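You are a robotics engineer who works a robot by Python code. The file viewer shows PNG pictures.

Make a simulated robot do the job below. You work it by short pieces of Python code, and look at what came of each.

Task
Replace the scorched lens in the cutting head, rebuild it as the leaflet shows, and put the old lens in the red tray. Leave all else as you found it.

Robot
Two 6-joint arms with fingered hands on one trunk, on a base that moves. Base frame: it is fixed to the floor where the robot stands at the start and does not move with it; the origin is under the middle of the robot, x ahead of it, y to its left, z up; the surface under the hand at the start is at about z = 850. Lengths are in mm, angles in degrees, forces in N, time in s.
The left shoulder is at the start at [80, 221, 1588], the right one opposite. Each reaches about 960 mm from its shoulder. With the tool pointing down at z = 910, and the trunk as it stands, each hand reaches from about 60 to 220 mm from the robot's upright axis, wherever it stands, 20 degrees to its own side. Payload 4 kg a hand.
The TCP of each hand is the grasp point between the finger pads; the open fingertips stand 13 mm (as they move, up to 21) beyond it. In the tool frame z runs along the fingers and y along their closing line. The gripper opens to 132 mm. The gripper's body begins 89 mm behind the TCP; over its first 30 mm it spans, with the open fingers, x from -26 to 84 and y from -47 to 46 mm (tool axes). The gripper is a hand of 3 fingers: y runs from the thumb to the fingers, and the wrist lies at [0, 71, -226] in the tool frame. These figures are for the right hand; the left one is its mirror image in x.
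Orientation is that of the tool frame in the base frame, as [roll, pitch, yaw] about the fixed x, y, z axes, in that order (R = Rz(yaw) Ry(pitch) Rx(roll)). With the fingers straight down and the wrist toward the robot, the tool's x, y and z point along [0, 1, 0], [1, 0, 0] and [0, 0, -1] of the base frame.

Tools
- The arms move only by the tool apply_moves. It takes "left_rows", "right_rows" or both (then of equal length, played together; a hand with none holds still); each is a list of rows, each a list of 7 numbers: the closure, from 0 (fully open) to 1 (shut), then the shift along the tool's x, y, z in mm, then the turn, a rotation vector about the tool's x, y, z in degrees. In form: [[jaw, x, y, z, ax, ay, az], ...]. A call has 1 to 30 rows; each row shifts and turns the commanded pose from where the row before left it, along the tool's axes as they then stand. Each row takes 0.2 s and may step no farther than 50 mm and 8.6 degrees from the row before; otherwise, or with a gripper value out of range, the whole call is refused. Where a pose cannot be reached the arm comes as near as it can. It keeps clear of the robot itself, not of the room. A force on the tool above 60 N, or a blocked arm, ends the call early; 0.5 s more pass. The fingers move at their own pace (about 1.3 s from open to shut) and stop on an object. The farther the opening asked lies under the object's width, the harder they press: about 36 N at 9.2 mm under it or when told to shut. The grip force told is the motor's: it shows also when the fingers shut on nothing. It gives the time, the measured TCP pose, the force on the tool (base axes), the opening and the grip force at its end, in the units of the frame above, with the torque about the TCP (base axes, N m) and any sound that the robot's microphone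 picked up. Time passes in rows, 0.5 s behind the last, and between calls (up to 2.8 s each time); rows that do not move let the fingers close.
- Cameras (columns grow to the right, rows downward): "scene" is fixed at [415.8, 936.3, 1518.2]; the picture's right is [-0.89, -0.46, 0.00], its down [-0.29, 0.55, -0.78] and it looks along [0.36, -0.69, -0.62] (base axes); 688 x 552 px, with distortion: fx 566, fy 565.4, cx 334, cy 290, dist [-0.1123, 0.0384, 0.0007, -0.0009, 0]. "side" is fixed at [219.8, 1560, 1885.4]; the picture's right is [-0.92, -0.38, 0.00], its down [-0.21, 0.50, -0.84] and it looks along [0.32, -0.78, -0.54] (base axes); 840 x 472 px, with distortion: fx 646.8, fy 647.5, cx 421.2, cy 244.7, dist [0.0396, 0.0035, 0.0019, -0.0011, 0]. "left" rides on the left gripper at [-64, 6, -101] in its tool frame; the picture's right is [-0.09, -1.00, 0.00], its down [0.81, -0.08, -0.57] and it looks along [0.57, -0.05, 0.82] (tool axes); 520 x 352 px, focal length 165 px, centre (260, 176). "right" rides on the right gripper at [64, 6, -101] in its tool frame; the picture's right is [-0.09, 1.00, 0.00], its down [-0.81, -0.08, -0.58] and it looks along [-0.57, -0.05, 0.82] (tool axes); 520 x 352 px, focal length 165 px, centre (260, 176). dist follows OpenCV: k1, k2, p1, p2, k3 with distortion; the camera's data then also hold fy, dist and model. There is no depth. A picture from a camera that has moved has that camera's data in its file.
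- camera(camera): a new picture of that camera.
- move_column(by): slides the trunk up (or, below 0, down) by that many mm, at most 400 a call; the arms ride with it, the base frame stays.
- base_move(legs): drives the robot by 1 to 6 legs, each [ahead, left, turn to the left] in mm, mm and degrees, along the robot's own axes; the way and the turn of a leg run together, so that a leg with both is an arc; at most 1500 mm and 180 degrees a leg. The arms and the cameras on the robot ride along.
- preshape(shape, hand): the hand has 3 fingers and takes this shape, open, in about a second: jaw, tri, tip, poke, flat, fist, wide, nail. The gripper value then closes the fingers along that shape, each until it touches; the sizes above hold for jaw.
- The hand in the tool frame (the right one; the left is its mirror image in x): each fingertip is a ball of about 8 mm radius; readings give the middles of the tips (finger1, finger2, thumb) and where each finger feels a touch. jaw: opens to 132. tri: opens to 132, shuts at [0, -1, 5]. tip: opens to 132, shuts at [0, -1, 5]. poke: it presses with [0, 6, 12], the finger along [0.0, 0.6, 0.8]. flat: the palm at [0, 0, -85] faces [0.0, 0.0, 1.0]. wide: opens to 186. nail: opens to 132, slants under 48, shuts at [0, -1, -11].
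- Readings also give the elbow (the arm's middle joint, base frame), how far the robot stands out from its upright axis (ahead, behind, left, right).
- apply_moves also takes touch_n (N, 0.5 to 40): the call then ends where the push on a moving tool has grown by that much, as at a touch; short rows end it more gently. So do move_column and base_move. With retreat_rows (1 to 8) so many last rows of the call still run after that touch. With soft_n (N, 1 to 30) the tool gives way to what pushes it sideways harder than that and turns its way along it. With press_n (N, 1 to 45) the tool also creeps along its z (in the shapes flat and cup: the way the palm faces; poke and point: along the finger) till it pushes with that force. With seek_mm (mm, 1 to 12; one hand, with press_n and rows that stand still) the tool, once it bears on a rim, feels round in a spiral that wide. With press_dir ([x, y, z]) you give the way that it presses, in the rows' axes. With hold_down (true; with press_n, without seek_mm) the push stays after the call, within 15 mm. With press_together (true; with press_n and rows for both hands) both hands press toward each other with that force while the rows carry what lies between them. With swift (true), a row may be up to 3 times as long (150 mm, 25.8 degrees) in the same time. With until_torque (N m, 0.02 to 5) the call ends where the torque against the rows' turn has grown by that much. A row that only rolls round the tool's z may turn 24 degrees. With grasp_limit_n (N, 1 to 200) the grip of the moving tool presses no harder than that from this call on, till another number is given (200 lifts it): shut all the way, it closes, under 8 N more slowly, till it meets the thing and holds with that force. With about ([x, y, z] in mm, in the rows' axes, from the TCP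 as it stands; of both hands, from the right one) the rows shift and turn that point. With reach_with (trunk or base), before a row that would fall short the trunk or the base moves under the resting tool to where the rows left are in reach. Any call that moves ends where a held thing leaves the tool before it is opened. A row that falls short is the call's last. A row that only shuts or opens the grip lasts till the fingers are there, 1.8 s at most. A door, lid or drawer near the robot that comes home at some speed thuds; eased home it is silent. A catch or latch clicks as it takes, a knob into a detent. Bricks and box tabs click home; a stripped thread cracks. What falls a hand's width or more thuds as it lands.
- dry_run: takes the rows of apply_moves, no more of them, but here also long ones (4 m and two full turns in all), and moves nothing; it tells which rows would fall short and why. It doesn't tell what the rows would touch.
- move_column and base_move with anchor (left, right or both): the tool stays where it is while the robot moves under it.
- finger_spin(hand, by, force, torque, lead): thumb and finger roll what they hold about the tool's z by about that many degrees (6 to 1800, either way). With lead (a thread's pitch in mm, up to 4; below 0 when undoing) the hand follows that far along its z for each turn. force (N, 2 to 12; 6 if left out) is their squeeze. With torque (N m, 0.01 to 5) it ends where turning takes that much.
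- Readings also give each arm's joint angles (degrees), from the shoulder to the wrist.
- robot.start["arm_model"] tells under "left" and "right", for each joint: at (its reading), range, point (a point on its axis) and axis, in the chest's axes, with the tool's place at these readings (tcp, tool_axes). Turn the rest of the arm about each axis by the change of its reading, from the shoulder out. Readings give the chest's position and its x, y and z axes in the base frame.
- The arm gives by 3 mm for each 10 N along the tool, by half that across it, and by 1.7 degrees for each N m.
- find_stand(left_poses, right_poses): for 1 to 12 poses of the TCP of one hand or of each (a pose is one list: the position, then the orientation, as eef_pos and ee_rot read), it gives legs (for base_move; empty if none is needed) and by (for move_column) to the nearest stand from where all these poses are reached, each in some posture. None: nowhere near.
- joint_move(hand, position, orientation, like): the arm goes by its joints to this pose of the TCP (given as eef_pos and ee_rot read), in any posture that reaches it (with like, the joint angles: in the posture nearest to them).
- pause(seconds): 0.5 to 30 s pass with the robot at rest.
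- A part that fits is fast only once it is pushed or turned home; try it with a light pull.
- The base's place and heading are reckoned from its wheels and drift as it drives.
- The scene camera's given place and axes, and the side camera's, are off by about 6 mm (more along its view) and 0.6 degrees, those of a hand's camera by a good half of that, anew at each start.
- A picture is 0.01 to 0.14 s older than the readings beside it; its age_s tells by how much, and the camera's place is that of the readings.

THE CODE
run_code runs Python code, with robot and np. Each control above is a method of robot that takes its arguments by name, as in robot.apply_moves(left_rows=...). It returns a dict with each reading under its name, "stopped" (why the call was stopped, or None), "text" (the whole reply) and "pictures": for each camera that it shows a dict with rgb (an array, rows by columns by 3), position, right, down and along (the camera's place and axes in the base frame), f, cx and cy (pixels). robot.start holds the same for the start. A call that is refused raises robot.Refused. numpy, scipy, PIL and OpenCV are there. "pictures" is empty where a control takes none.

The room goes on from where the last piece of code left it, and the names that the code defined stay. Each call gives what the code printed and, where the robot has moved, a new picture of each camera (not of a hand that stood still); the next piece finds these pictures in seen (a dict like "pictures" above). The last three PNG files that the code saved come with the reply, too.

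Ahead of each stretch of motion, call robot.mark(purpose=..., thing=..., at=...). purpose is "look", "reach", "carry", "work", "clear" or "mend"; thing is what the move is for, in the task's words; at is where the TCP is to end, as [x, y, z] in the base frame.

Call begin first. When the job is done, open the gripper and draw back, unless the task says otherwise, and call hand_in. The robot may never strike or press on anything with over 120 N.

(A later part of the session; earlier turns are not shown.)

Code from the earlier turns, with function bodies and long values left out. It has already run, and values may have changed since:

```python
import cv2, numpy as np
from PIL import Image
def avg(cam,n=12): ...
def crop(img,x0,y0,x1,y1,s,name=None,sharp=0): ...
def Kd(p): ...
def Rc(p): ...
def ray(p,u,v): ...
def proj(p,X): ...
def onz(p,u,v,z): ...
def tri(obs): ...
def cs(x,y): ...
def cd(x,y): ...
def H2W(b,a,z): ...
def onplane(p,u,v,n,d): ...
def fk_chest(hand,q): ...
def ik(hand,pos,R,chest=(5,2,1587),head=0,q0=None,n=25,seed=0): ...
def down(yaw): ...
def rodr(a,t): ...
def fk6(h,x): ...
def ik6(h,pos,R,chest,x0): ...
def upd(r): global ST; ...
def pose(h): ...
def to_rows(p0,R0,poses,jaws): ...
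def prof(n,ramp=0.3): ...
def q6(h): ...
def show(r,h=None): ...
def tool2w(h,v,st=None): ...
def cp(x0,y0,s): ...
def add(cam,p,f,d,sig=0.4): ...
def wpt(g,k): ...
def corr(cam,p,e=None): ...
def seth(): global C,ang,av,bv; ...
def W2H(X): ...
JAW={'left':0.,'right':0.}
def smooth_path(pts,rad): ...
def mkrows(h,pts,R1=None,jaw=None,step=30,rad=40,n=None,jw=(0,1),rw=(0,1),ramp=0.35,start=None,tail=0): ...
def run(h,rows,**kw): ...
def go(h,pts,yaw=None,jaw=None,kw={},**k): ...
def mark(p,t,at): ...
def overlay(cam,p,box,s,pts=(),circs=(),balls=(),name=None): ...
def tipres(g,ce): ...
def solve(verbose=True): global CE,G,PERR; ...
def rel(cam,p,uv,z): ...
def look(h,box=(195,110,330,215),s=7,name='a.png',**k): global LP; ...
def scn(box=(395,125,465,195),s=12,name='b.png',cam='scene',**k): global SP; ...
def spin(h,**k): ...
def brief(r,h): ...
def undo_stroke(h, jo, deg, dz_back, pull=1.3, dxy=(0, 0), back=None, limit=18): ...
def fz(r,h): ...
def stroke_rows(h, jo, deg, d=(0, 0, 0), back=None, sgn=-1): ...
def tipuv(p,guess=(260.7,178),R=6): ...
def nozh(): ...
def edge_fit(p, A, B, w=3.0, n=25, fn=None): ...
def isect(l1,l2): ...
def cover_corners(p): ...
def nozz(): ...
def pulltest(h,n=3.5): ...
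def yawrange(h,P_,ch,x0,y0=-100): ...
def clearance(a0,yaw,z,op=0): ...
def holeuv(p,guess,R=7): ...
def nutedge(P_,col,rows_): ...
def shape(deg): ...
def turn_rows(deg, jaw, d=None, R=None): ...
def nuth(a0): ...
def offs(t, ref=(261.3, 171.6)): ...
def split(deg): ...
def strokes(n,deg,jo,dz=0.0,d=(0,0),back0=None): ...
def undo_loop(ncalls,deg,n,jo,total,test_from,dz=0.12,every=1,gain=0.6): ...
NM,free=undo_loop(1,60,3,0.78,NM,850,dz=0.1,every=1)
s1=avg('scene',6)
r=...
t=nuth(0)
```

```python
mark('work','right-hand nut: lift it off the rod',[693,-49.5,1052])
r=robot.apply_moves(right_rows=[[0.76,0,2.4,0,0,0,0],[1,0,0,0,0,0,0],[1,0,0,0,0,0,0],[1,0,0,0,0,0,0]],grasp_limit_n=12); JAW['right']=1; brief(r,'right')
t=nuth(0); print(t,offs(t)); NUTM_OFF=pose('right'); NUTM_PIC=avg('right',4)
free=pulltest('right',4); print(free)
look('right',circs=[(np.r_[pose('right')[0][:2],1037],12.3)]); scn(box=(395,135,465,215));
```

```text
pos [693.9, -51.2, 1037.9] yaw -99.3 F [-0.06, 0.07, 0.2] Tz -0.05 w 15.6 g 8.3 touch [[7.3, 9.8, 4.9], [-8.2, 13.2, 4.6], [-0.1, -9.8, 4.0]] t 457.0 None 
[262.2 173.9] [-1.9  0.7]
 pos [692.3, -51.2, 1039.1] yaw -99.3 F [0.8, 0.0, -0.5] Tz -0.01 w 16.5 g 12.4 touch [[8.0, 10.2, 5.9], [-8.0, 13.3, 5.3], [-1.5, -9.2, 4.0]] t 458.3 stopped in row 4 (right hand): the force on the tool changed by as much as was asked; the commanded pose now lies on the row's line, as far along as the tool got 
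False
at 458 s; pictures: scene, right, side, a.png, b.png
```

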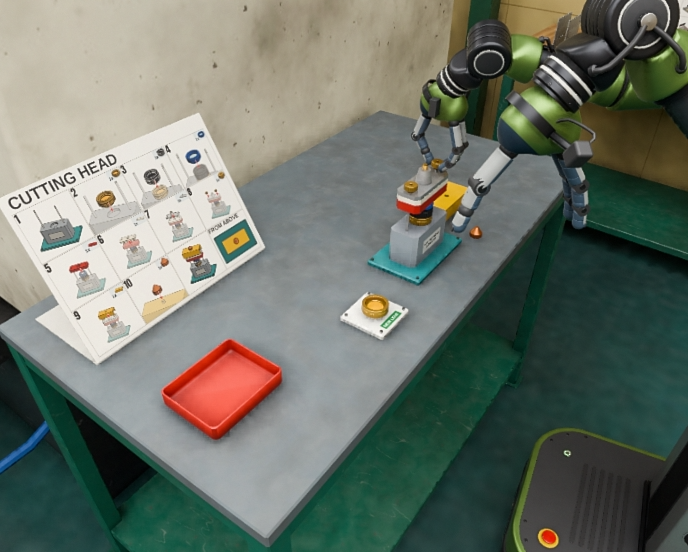

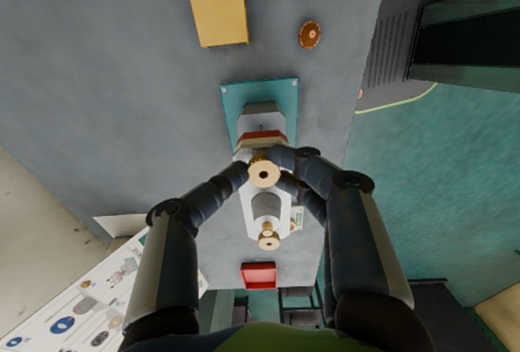

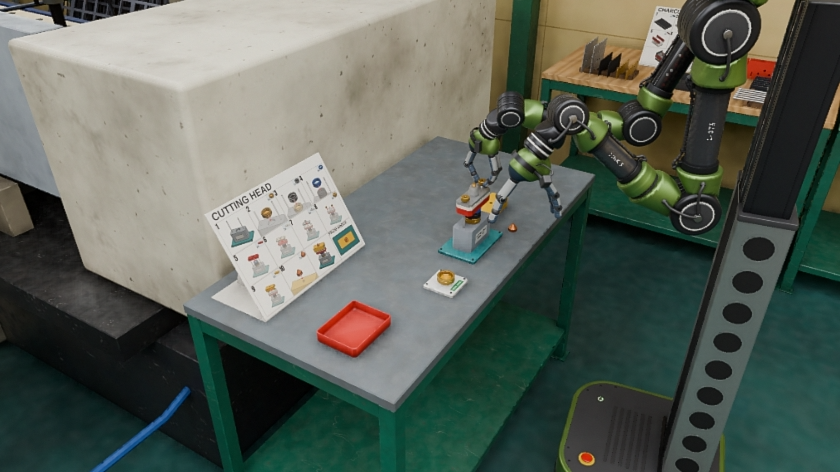

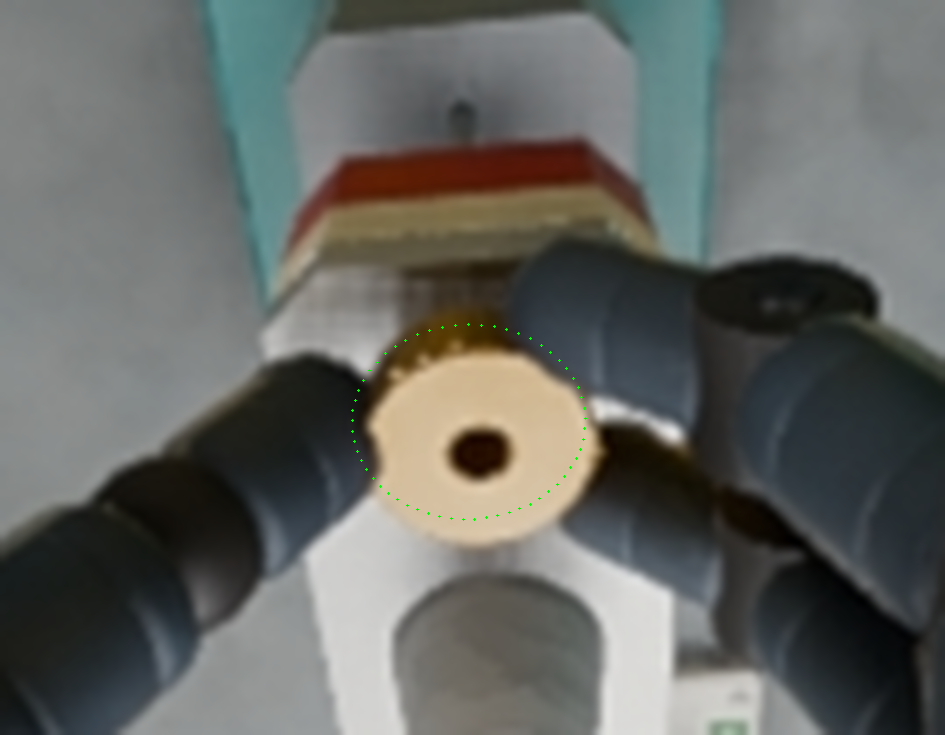

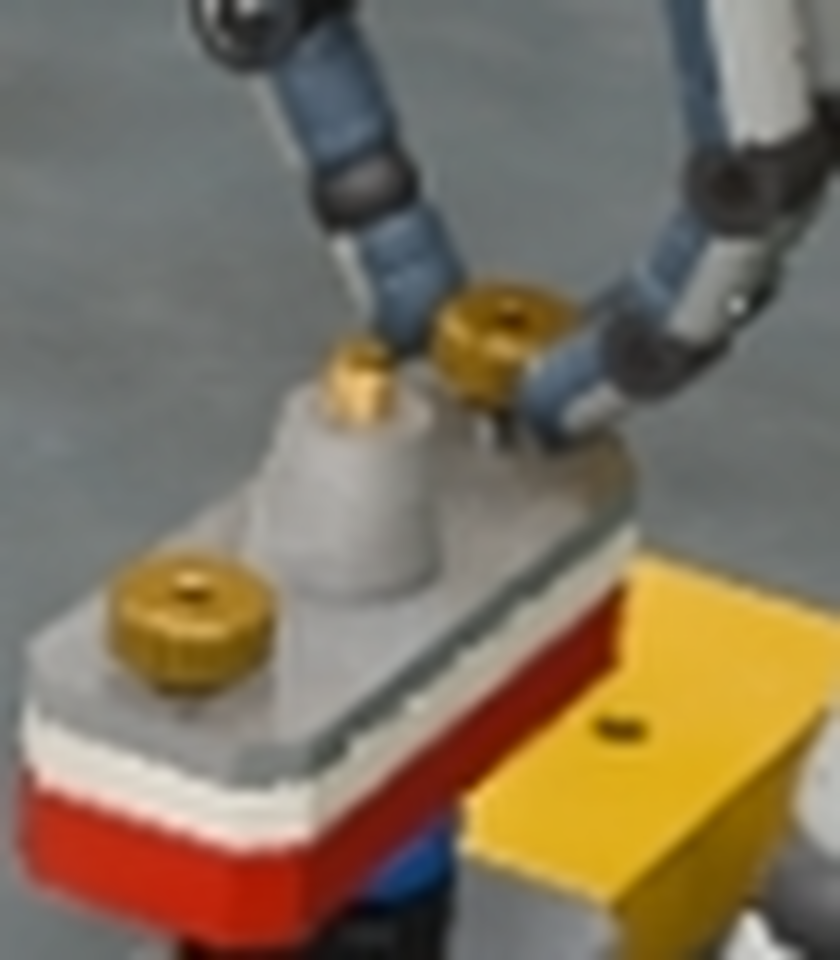

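```python
free=pulltest('right',6); print(free)
look('right'); scn(box=(395,135,465,215));
```

```text
pos [692.9, -51.4, 1048.5] yaw -99.3 F [0.8, 0.0, -0.5] Tz 0.0 w 16.6 g 12.2 touch [[8.0, 10.2, 4.8], [-8.6, 13.7, 5.7], [-0.7, -9.3, 4.2]] t 460.4 None 
True
at 460 s; pictures: scene, right, side, a.png, b.png
```

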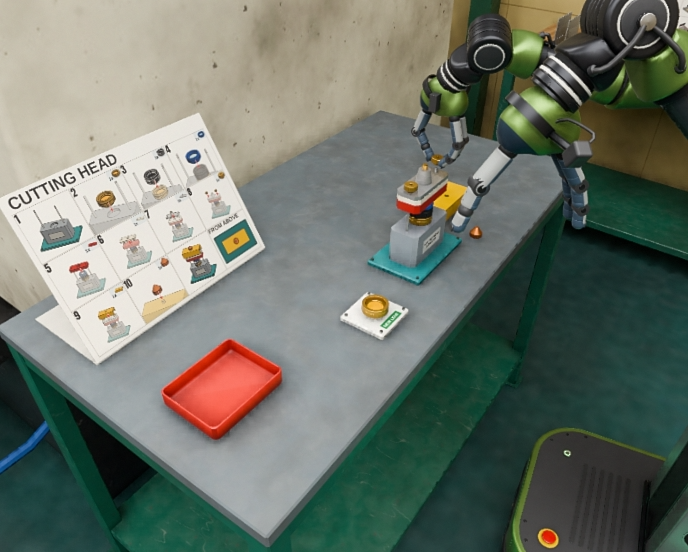

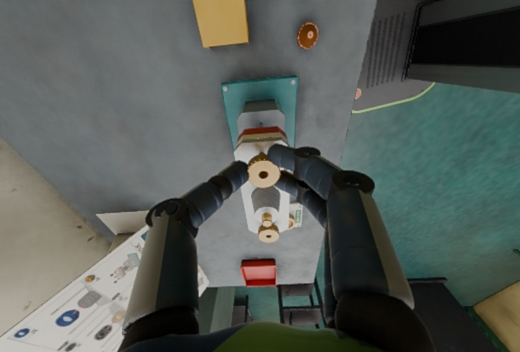

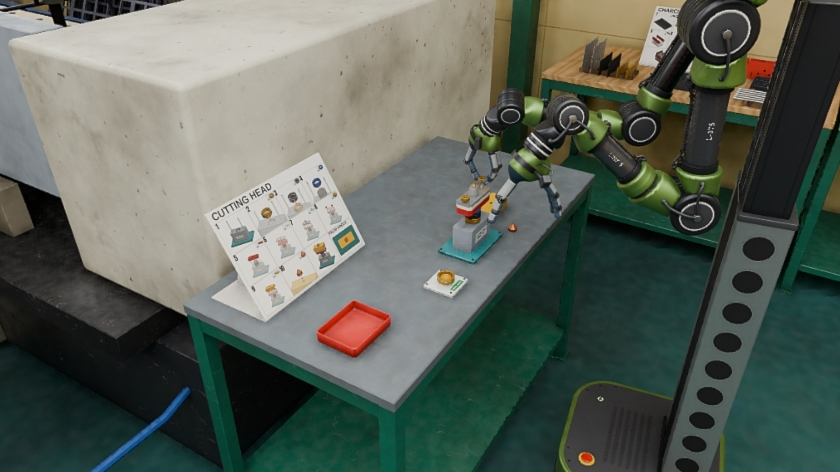

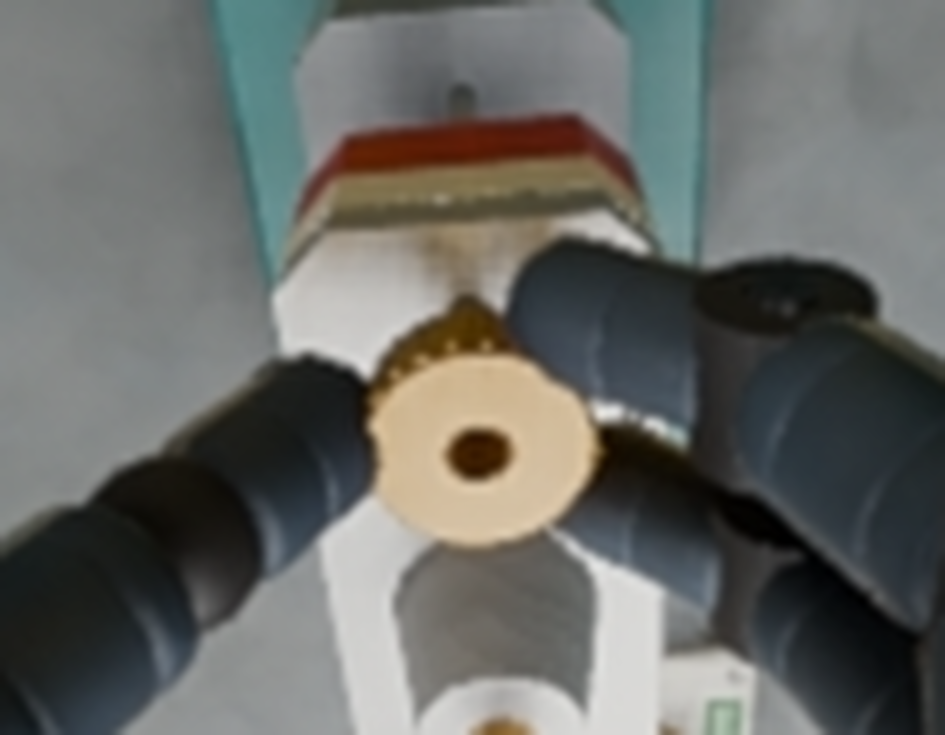

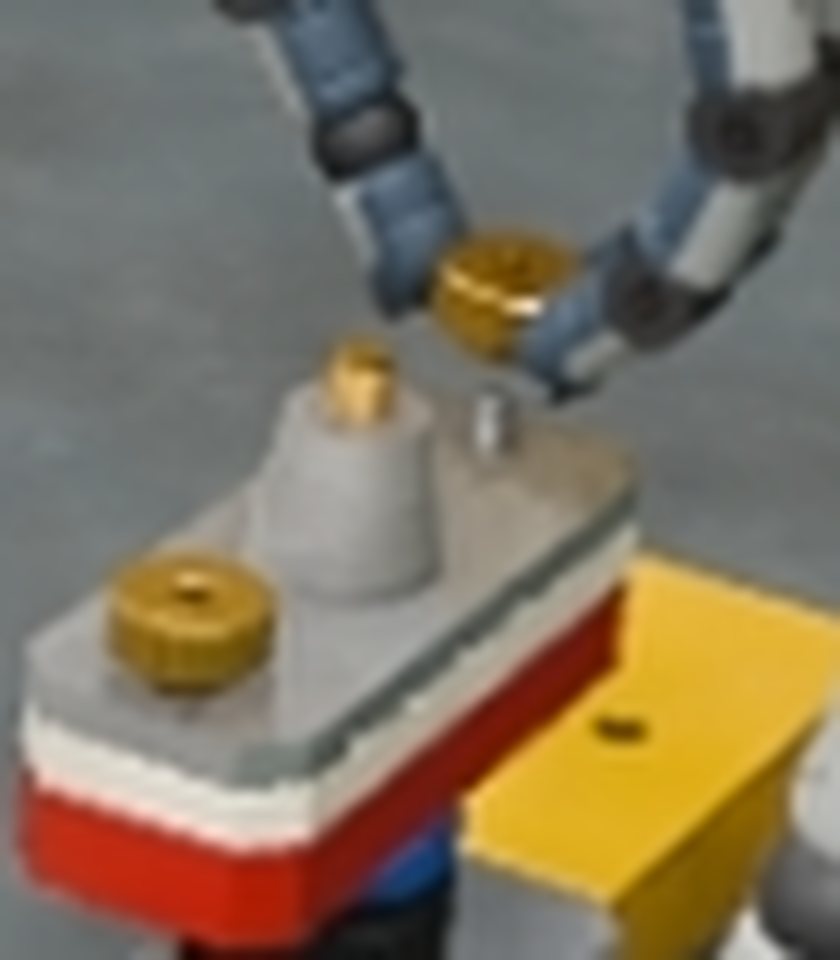

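```python
SP_NM=(-70,-200)
mark('carry','right-hand nut: set it aside on the table',H2W(*SP_NM,865))
r=go('right',[H2W(-8,-62,1054),H2W(*SP_NM,1030),H2W(*SP_NM,873)],-104,step=28,rad=[8,80])
r=robot.apply_moves(right_rows=[[1,0,0,1.2,0,0,0]]*12,touch_n=2); brief(r,'right')
NM_T=pose('right')
a=look('right',name=None)
mark('clear','right-hand nut',NM_T[0]+[0,0,30])
if r['stopped']:
    r=robot.apply_moves(right_rows=[[0.76,0,0,0,0,0,0]]); JAW['right']=.76; brief(r,'right')
b=look('right',name=None); NM_PIC=LP; print(holeuv(LP,(262,174))); Image.fromarray(np.hstack([a,b])).save('a.png'); scn(box=(455,185,525,255));
```

```text
right pos [598.5, -185.3, 873.8] rot [179.7, 0.1, -103.6] F [0.5, 0.1, -0.8] T [-0.01, -0.01, -0.01] w 14.8 g 11.9 tips [[11.9, 14.0, 4.4], [-12.1, 15.3, 4.8], [-0.4, -16.1, 3.7]]
t 463.9 stopped None | chest axes: [[1.0, 0.0004, -0.0015], [-0.0004, 1.0, -0.0002], [0.0015, 0.0002, 1.0]]
  >> ["right joints allow a turn about the tool's z of: [330.0, -10.0]"] ['right_touch: [[8.1, 9.3, 5.0], [-7.7, 12.7, 5.0], [-0.7, -10.2, 4.7]]']
  H: [ -70.7 -199.2  873.8]
 pos [598.0, -187.7, 865.5] yaw -103.6 F [0.9, 0.7, 0.0] Tz -0.02 w 15.9 g 12.2 touch [[7.6, 10.3, 5.0], [-7.1, 13.8, 5.0], [-1.3, -8.7, 3.3]] t 466.5 stopped in row 10 (right hand): the force on the tool changed by as much as was asked; the commanded pose now lies on the row's line, as far along as the tool got 
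 pos [597.6, -186.2, 863.7] yaw -103.6 F [0.0, 0.22, 0.38] Tz 0.0 w 29.8 g 0.1 touch None t 468.1 None 
[261.4 174.3]
at 468 s; pictures: scene, right, side, a.png, b.png
```

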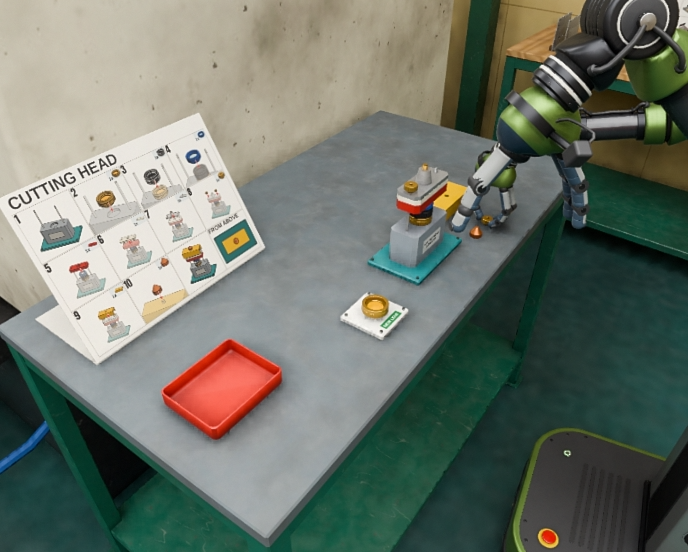

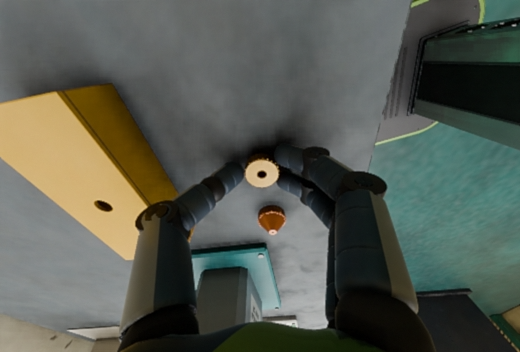

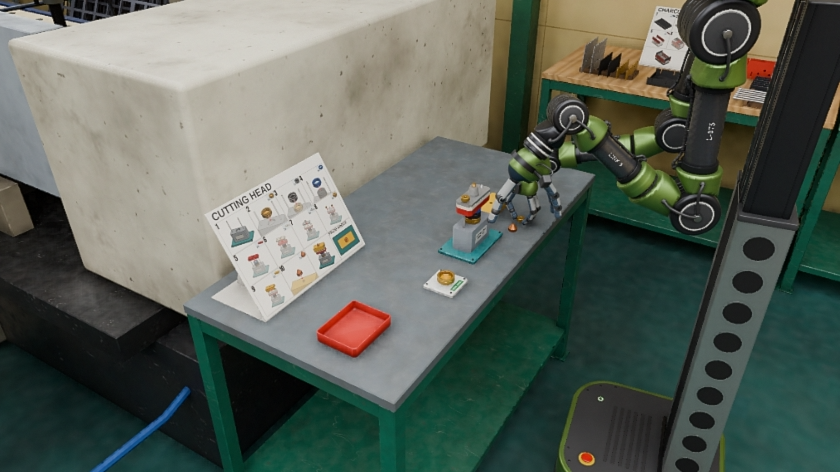

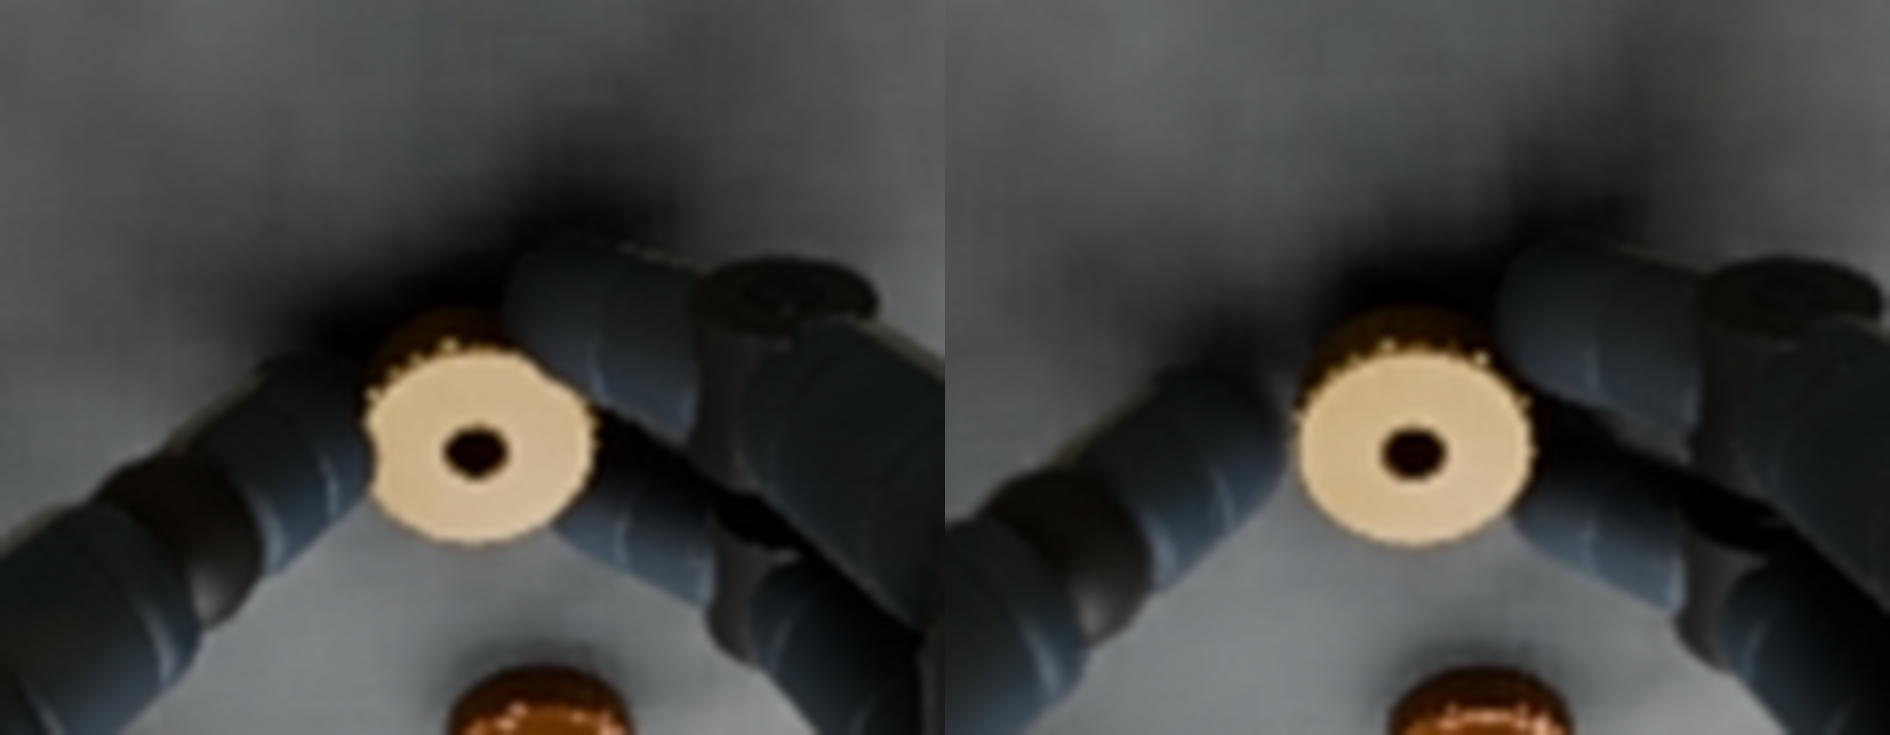

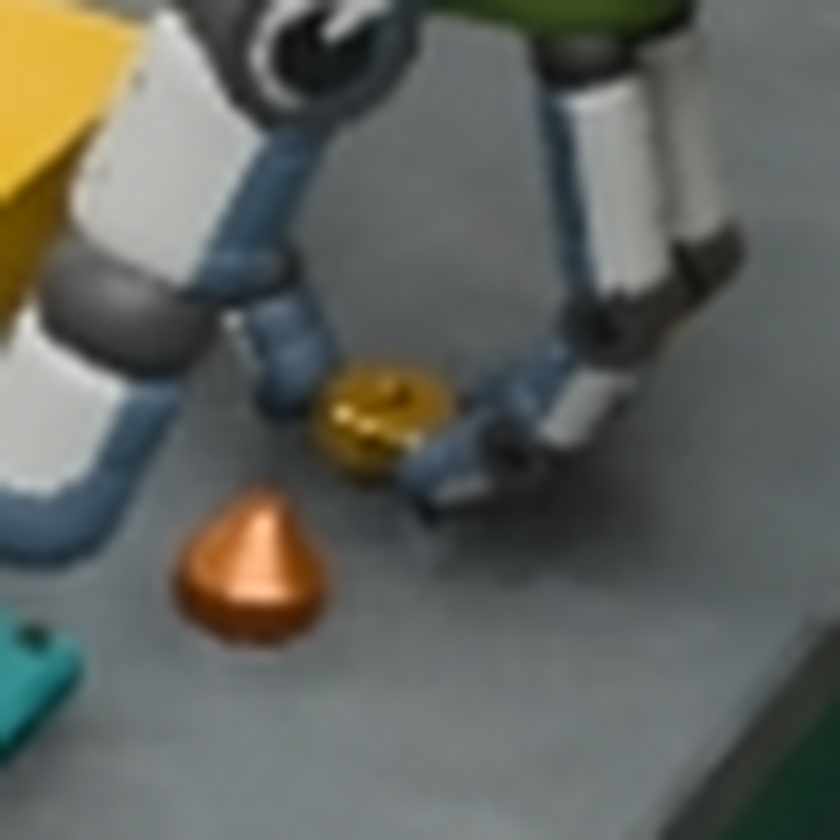

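```python
NM_T=pose('right')
mark('reach','left-hand knurled nut',H2W(0.3,49,1034))
r=go('right',[H2W(*SP_NM,930),H2W(-25,-110,1085),H2W(0.3,49,1085),H2W(0.3,49,1050)],-156,jaw=0.76,step=30,rad=[30,60,30],rw=(0.3,0.95),tail=2)
look('right',box=(180,60,340,230),s=6,circs=[(H2W(0,49,1032),12.3)]); scn(box=(385,135,455,215));
t=holeuv(LP,(259,159)); X=onz(corr('right',LP),*t,1032); print(t,W2H(X),X-pose('right')[0])
```

```text
right pos [710.8, 49.1, 1051.2] rot [-179.9, -0.3, -156.2] F [-1.0, 0.8, -0.1] T [-0.02, 0.02, 0.0] w 33.3 g 0.1 tips [[11.9, 23.7, 5.4], [-11.3, 23.5, 5.3], [-0.3, -25.1, 3.9]]
t 473.4 stopped None | chest axes: [[1.0, 0.0004, -0.0021], [-0.0004, 1.0, -0.001], [0.0021, 0.001, 1.0]]
  >> ["right joints allow a turn about the tool's z of: [60.0, -80.0]"] ['right_mean force: [-0.15, -0.15, 0.41]']
  H: [   1.9   50.4 1051.2]
[261.3 158.3] [  -0.9   48.  1032. ] [ -3.1  -1.9 -19.2]
at 473 s; pictures: scene, right, side, a.png, b.png
```

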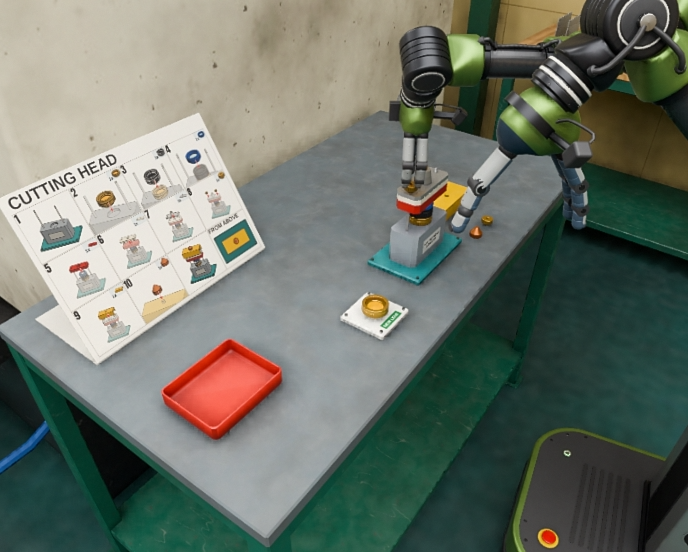

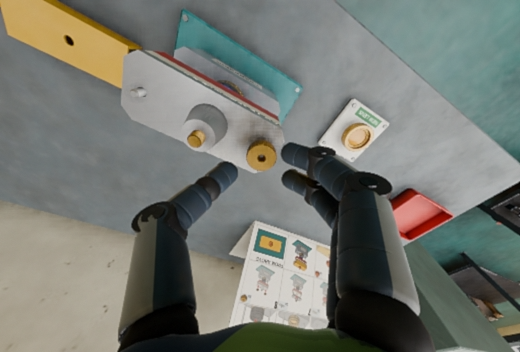

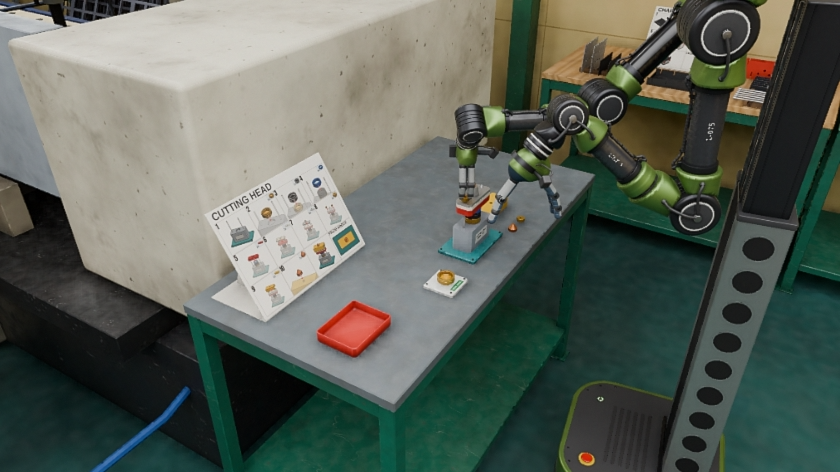

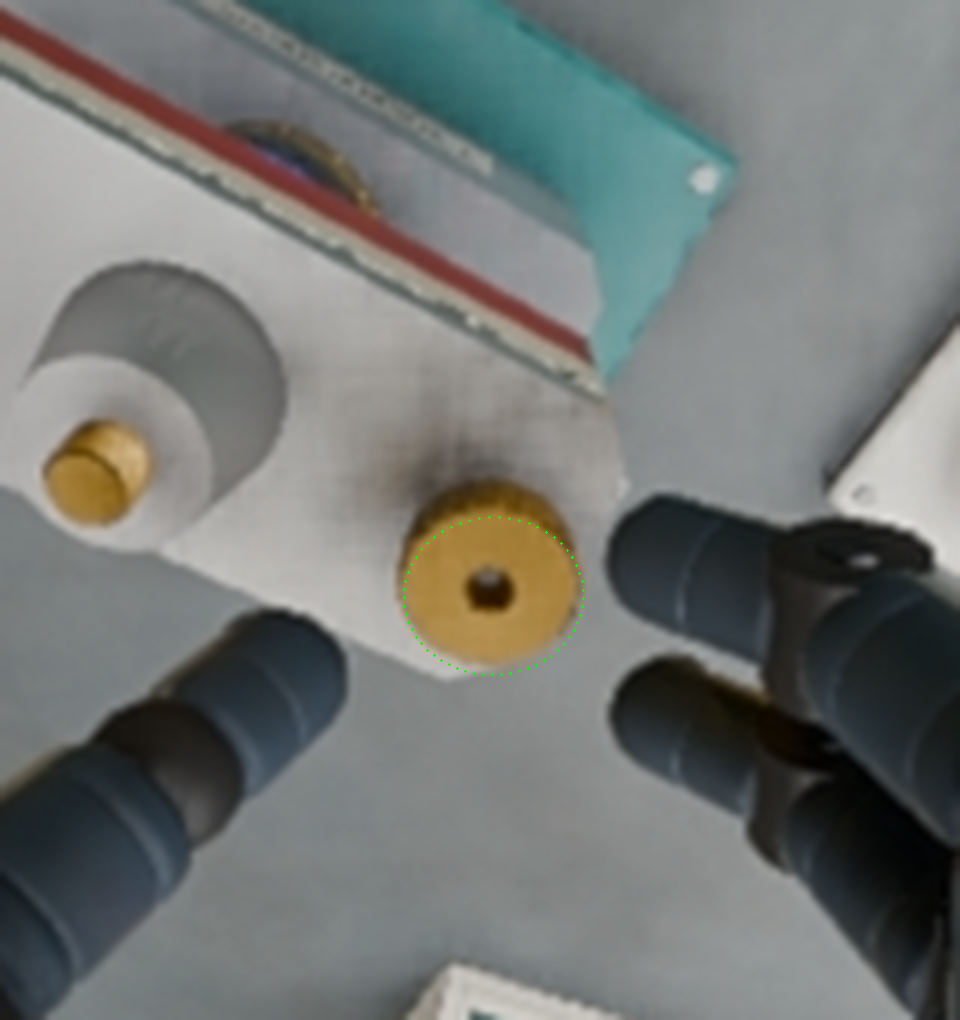

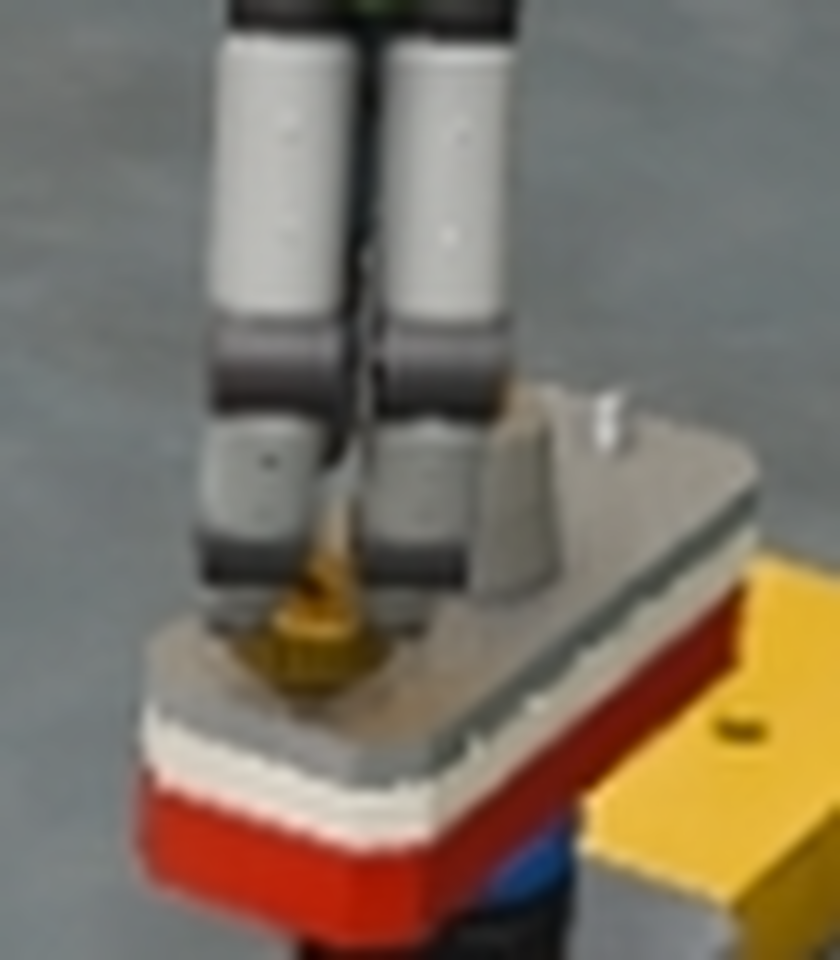

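```python
NUTP=np.r_[X[:2],1034.2]
r=go('right',[NUTP],-156,jaw=0.78,step=8,tail=2)
t=nuth(0); o=offs(t,(261.3,170.3)); print(t,o)
mark('work','unscrew the left-hand nut',NUTP+[0,0,5])
rows=[[0.78,float(o[0]*.7),float(o[1]*.7),0,0,0,0]] if np.linalg.norm(o)>1.2 else []
rows+=[[1,0,0,0,0,0,0],[1,0,0,0,0,0,0],[1,0,0,0,0,0,-4]]+[[1,0,0,0,0,0,-a_] for a_ in (10,19,20,18,9)]
r=robot.apply_moves(right_rows=rows,grasp_limit_n=25); JAW['right']=1; brief(r,'right'); NP=80; print(nuth(0))
r=robot.apply_moves(right_rows=strokes(2,-80,0.79,0.1),grasp_limit_n=12); brief(r,'right'); NP+=160; print(nuth(0))
s1=avg('scene',6); print(nutedge(s1,(409,413),(176,195)))
look('right'); scn(box=(385,135,455,215));
```

```text
right pos [708.0, 45.8, 1035.5] rot [-180.0, 0.3, -156.4] F [0.6, 0.0, 0.4] T [0.01, -0.04, 0.0] w 28.1 g 0.1 tips [[11.4, 21.6, 5.7], [-11.3, 22.4, 4.4], [-0.2, -23.4, 3.8]]
t 474.7 stopped None | chest axes: [[1.0, 0.0004, -0.0021], [-0.0004, 1.0, -0.001], [0.0021, 0.001, 1.0]]
  >> ["right joints allow a turn about the tool's z of: [50.0, -80.0]"] ['right_mean force: [-0.13, -0.05, 0.08]']
  H: [  -0.3   46.7 1035.5]
[263.1 173.1] [-2.4  1.2]
 pos [709.4, 50.4, 1032.7] yaw -76.1 F [0.9, 3.8, -0.3] Tz -0.02 w 15.7 g 25.6 touch [[9.5, 9.8, 4.5], [-7.5, 11.5, 3.8], [-1.6, -9.7, 2.9]] t 477.4 None 
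[261.6 172.9]
 pos [708.6, 50.1, 1033.5] yaw -76.1 F [1.2, 2.4, -0.2] Tz -0.01 w 17.6 g 12.2 touch [[7.2, 10.0, 3.8], [-8.2, 10.7, 4.7], [0.8, -9.9, 3.2]] t 485.6 None 
[260.7 172.7]
[115. 116. 118. 113.  94.  47.  34.  66.   4.  20.  66.  44.  17.  20.  26.  31.  23.  62.  69.]
at 486 s; pictures: scene, right, side, a.png, b.png
```

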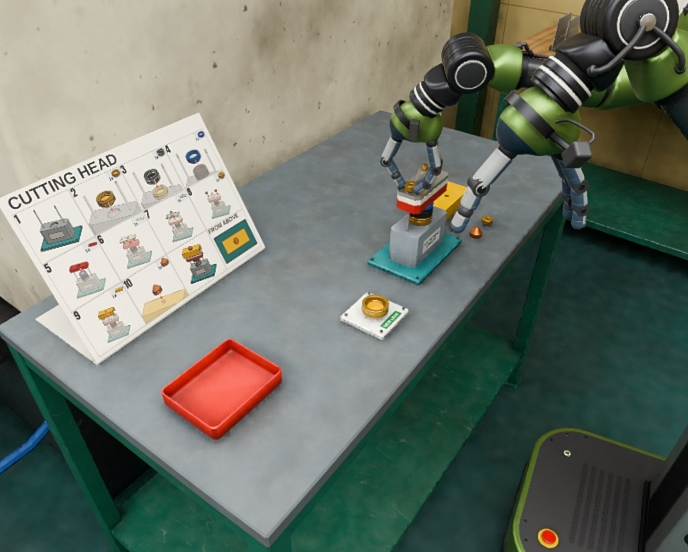

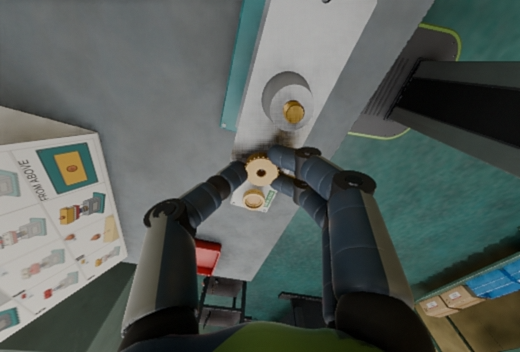

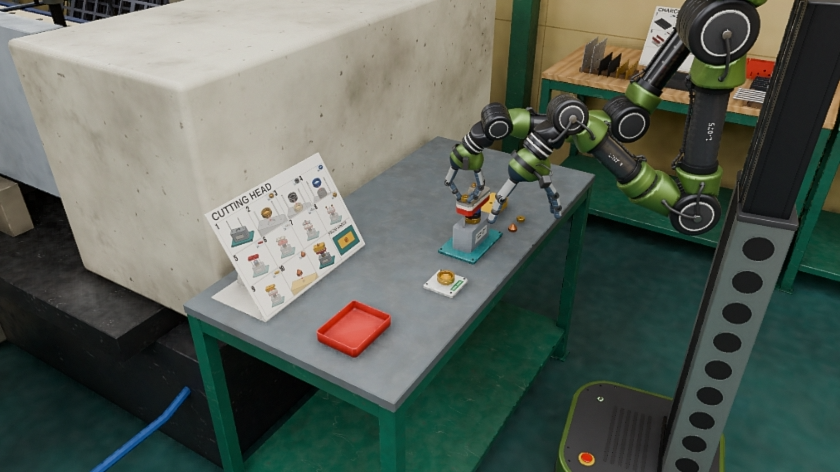

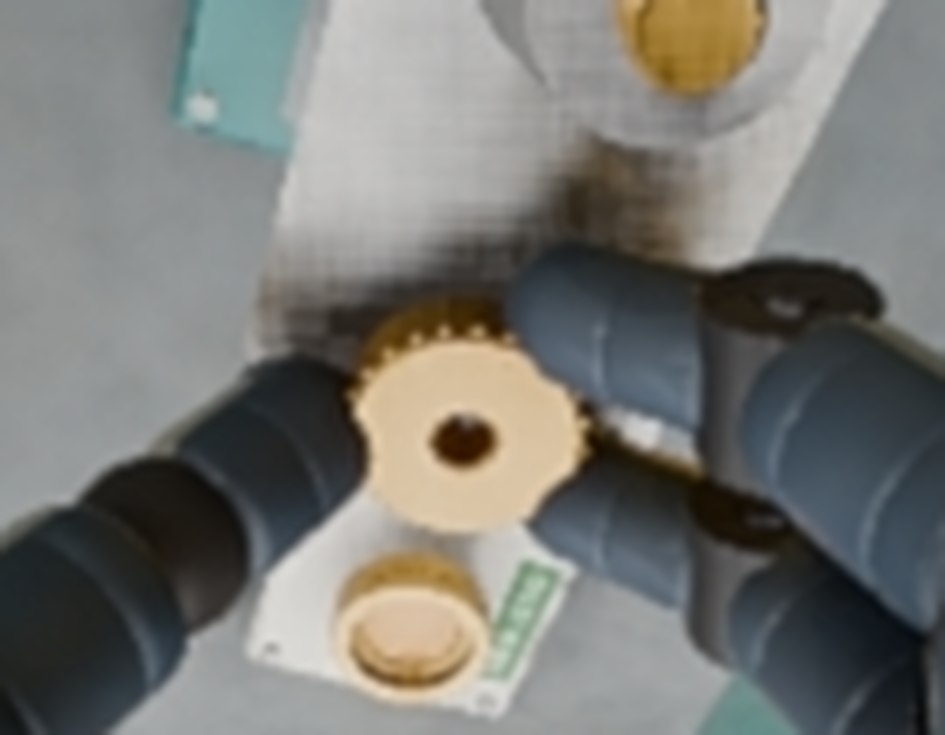

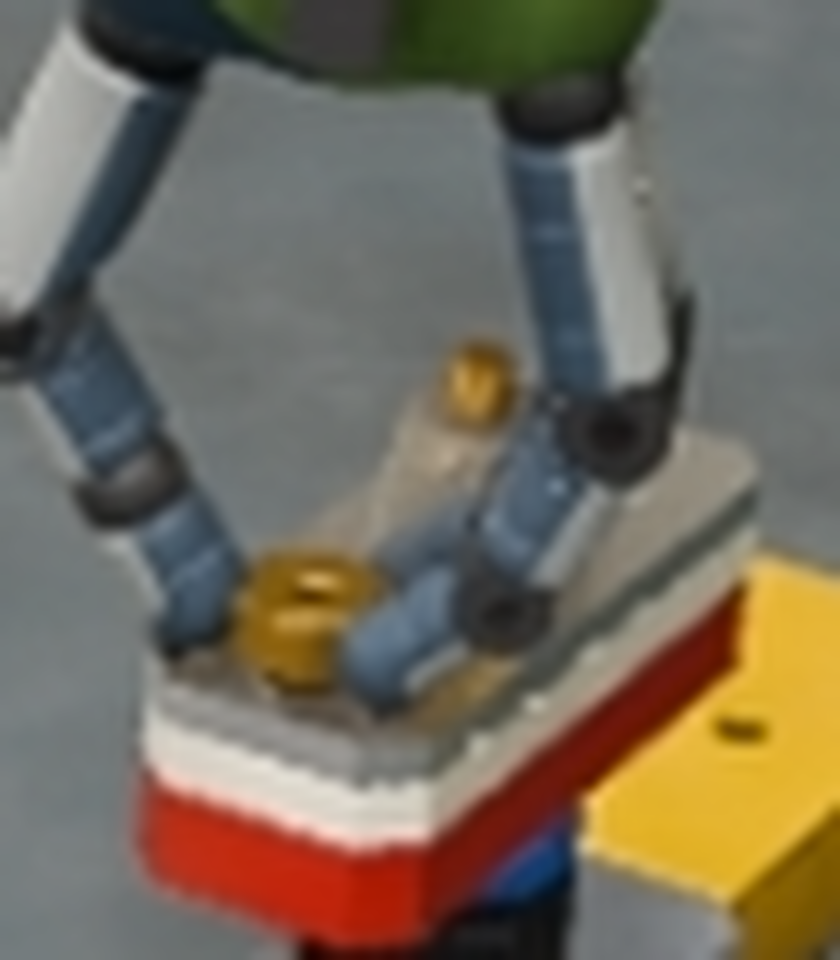

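```python
def undo_loop(ncalls,deg,n,jo,total,test_from,dz=0.17,gain=0.5,ref=(261.3,171.8)):
    for i in range(ncalls):
        o=offs(nuth(0),ref); m=np.linalg.norm(o)
        rows=strokes(n,-deg,jo,dz,o*(0 if m<1.2 else gain))
        r=robot.apply_moves(right_rows=rows); brief(r,'right'); total+=deg*n
        t=nuth(0); print('   turned',total,'hole',t,nutedge(avg('scene',2),(409,413),(176,184)))
        if r['stopped'] or np.linalg.norm(r['right_wrist_force'])>8 or abs(t[1]-171.5)>3.5 or abs(t[0]-261.5)>3.5 or abs(r['right_torque'][2])>.1: return total,False
        if total>=test_from and pulltest('right',4.5): return total,True
    return total,False
NP,free=undo_loop(11,80,2,0.79,NP,1950); print(NP,free)
look('right'); scn(box=(385,135,455,215));
```

```text
pos [708.9, 48.2, 1035.1] yaw -76.1 F [0.6, 2.8, 0.8] Tz -0.02 w 16.2 g 12.6 touch [[8.3, 8.9, 6.1], [-7.6, 11.6, 4.2], [-2.3, -10.8, 3.5]] t 494.3 None 
   turned 400 hole [260.4 172.3] [114. 114. 117. 111.  88.  44.  34.  23.]
 pos [709.4, 48.7, 1035.3] yaw -76.1 F [1.7, 4.1, 1.1] Tz -0.01 w 15.8 g 11.7 touch [[7.0, 9.8, 4.5], [-7.3, 8.8, 5.1], [-0.6, -10.0, 3.6]] t 503.3 None 
   turned 560 hole [261.3 172.1] [117. 116. 122. 124.  78.  33.  44.   8.]
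 pos [709.0, 49.3, 1034.5] yaw -76.2 F [1.2, 1.7, -0.1] Tz -0.03 w 16.3 g 11.9 touch [[9.8, 9.7, 5.2], [-8.5, 11.1, 5.1], [-1.0, -11.7, 3.8]] t 512.6 None 
   turned 720 hole [261.6 172.4] [113. 115. 121. 120.  64.  35.  80.   4.]
 pos [709.5, 49.9, 1036.1] yaw -76.0 F [1.1, 4.3, 0.2] Tz -0.07 w 15.1 g 11.7 touch [[8.0, 9.9, 4.2], [-7.2, 10.9, 5.1], [0.2, -10.1, 3.3]] t 521.5 None 
   turned 880 hole [261.6 172.1] [116. 117. 120. 115.  56.  28.  58.   2.]
 pos [710.0, 49.3, 1035.4] yaw -75.9 F [1.1, 2.9, 0.6] Tz -0.02 w 17.0 g 11.2 touch [[7.2, 11.7, 4.8], [-8.8, 9.7, 5.0], [1.4, -10.2, 4.3]] t 529.9 None 
   turned 1040 hole [261.1 172.5] [116. 117. 120. 106.  49.  29.  27.   2.]
 pos [709.4, 49.3, 1037.2] yaw -76.1 F [2.4, 3.8, -0.6] Tz -0.02 w 15.9 g 12.1 touch [[7.9, 11.2, 4.1], [-6.3, 12.6, 5.2], [-1.2, -10.3, 4.1]] t 538.2 None 
   turned 1200 hole [262.3 171.6] [114. 114. 116.  89.  43.  44.  18.   3.]
 pos [709.1, 48.9, 1036.9] yaw -76.2 F [0.8, 2.8, 0.1] Tz -0.04 w 14.9 g 12.3 touch [[7.2, 11.3, 5.2], [-7.5, 11.3, 5.5], [0.0, -9.8, 3.9]] t 548.5 None 
   turned 1360 hole [261.8 172.5] [113. 113. 113.  79.  40.  64.   2.   4.]
 pos [709.0, 49.0, 1036.6] yaw -75.9 F [1.2, 2.1, -0.2] Tz -0.05 w 19.0 g 11.7 touch [[9.5, 9.0, 4.6], [-7.7, 11.2, 3.6], [-2.2, -11.1, 3.6]] t 556.7 None 
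   turned 1520 hole [261.1 173.1] [117. 114. 108.  62.  33.  68.   2.  10.]
 pos [709.0, 49.3, 1036.7] yaw -75.7 F [0.9, 2.4, -0.7] Tz -0.01 w 16.8 g 12.1 touch [[7.4, 10.3, 4.7], [-6.8, 11.4, 4.3], [0.3, -9.8, 3.0]] t 564.9 None 
   turned 1680 hole [261.  172.3] [112. 110. 102.  59.  31.  67.   4.  17.]
 pos [710.2, 49.6, 1038.1] yaw -76.2 F [1.8, 2.0, 0.0] Tz -0.03 w 17.0 g 11.9 touch [[7.8, 11.2, 5.0], [-9.9, 10.5, 5.9], [1.6, -10.8, 4.8]] t 573.9 None 
   turned 1840 hole [261.3 171.8] [112. 107.  88.  50.  45.  32.   0.  18.]
 pos [708.0, 49.6, 1039.4] yaw -76.0 F [2.4, 2.2, 0.7] Tz -0.02 w 17.1 g 12.4 touch [[7.5, 10.8, 3.5], [-6.9, 10.4, 5.0], [-0.3, -9.4, 3.8]] t 583.1 None 
   turned 2000 hole [262.3 171.5] [113.  97.  61.  30.  27.   1.  17.  51.]
 pos [706.7, 48.0, 1048.4] yaw -76.1 F [0.0, 0.1, -0.8] Tz -0.02 w 16.4 g 11.8 touch [[7.8, 11.8, 4.0], [-7.1, 10.5, 4.9], [0.3, -9.0, 3.9]] t 585.1 None 
2000 True
at 585 s; pictures: scene, right, side, a.png, b.png
```

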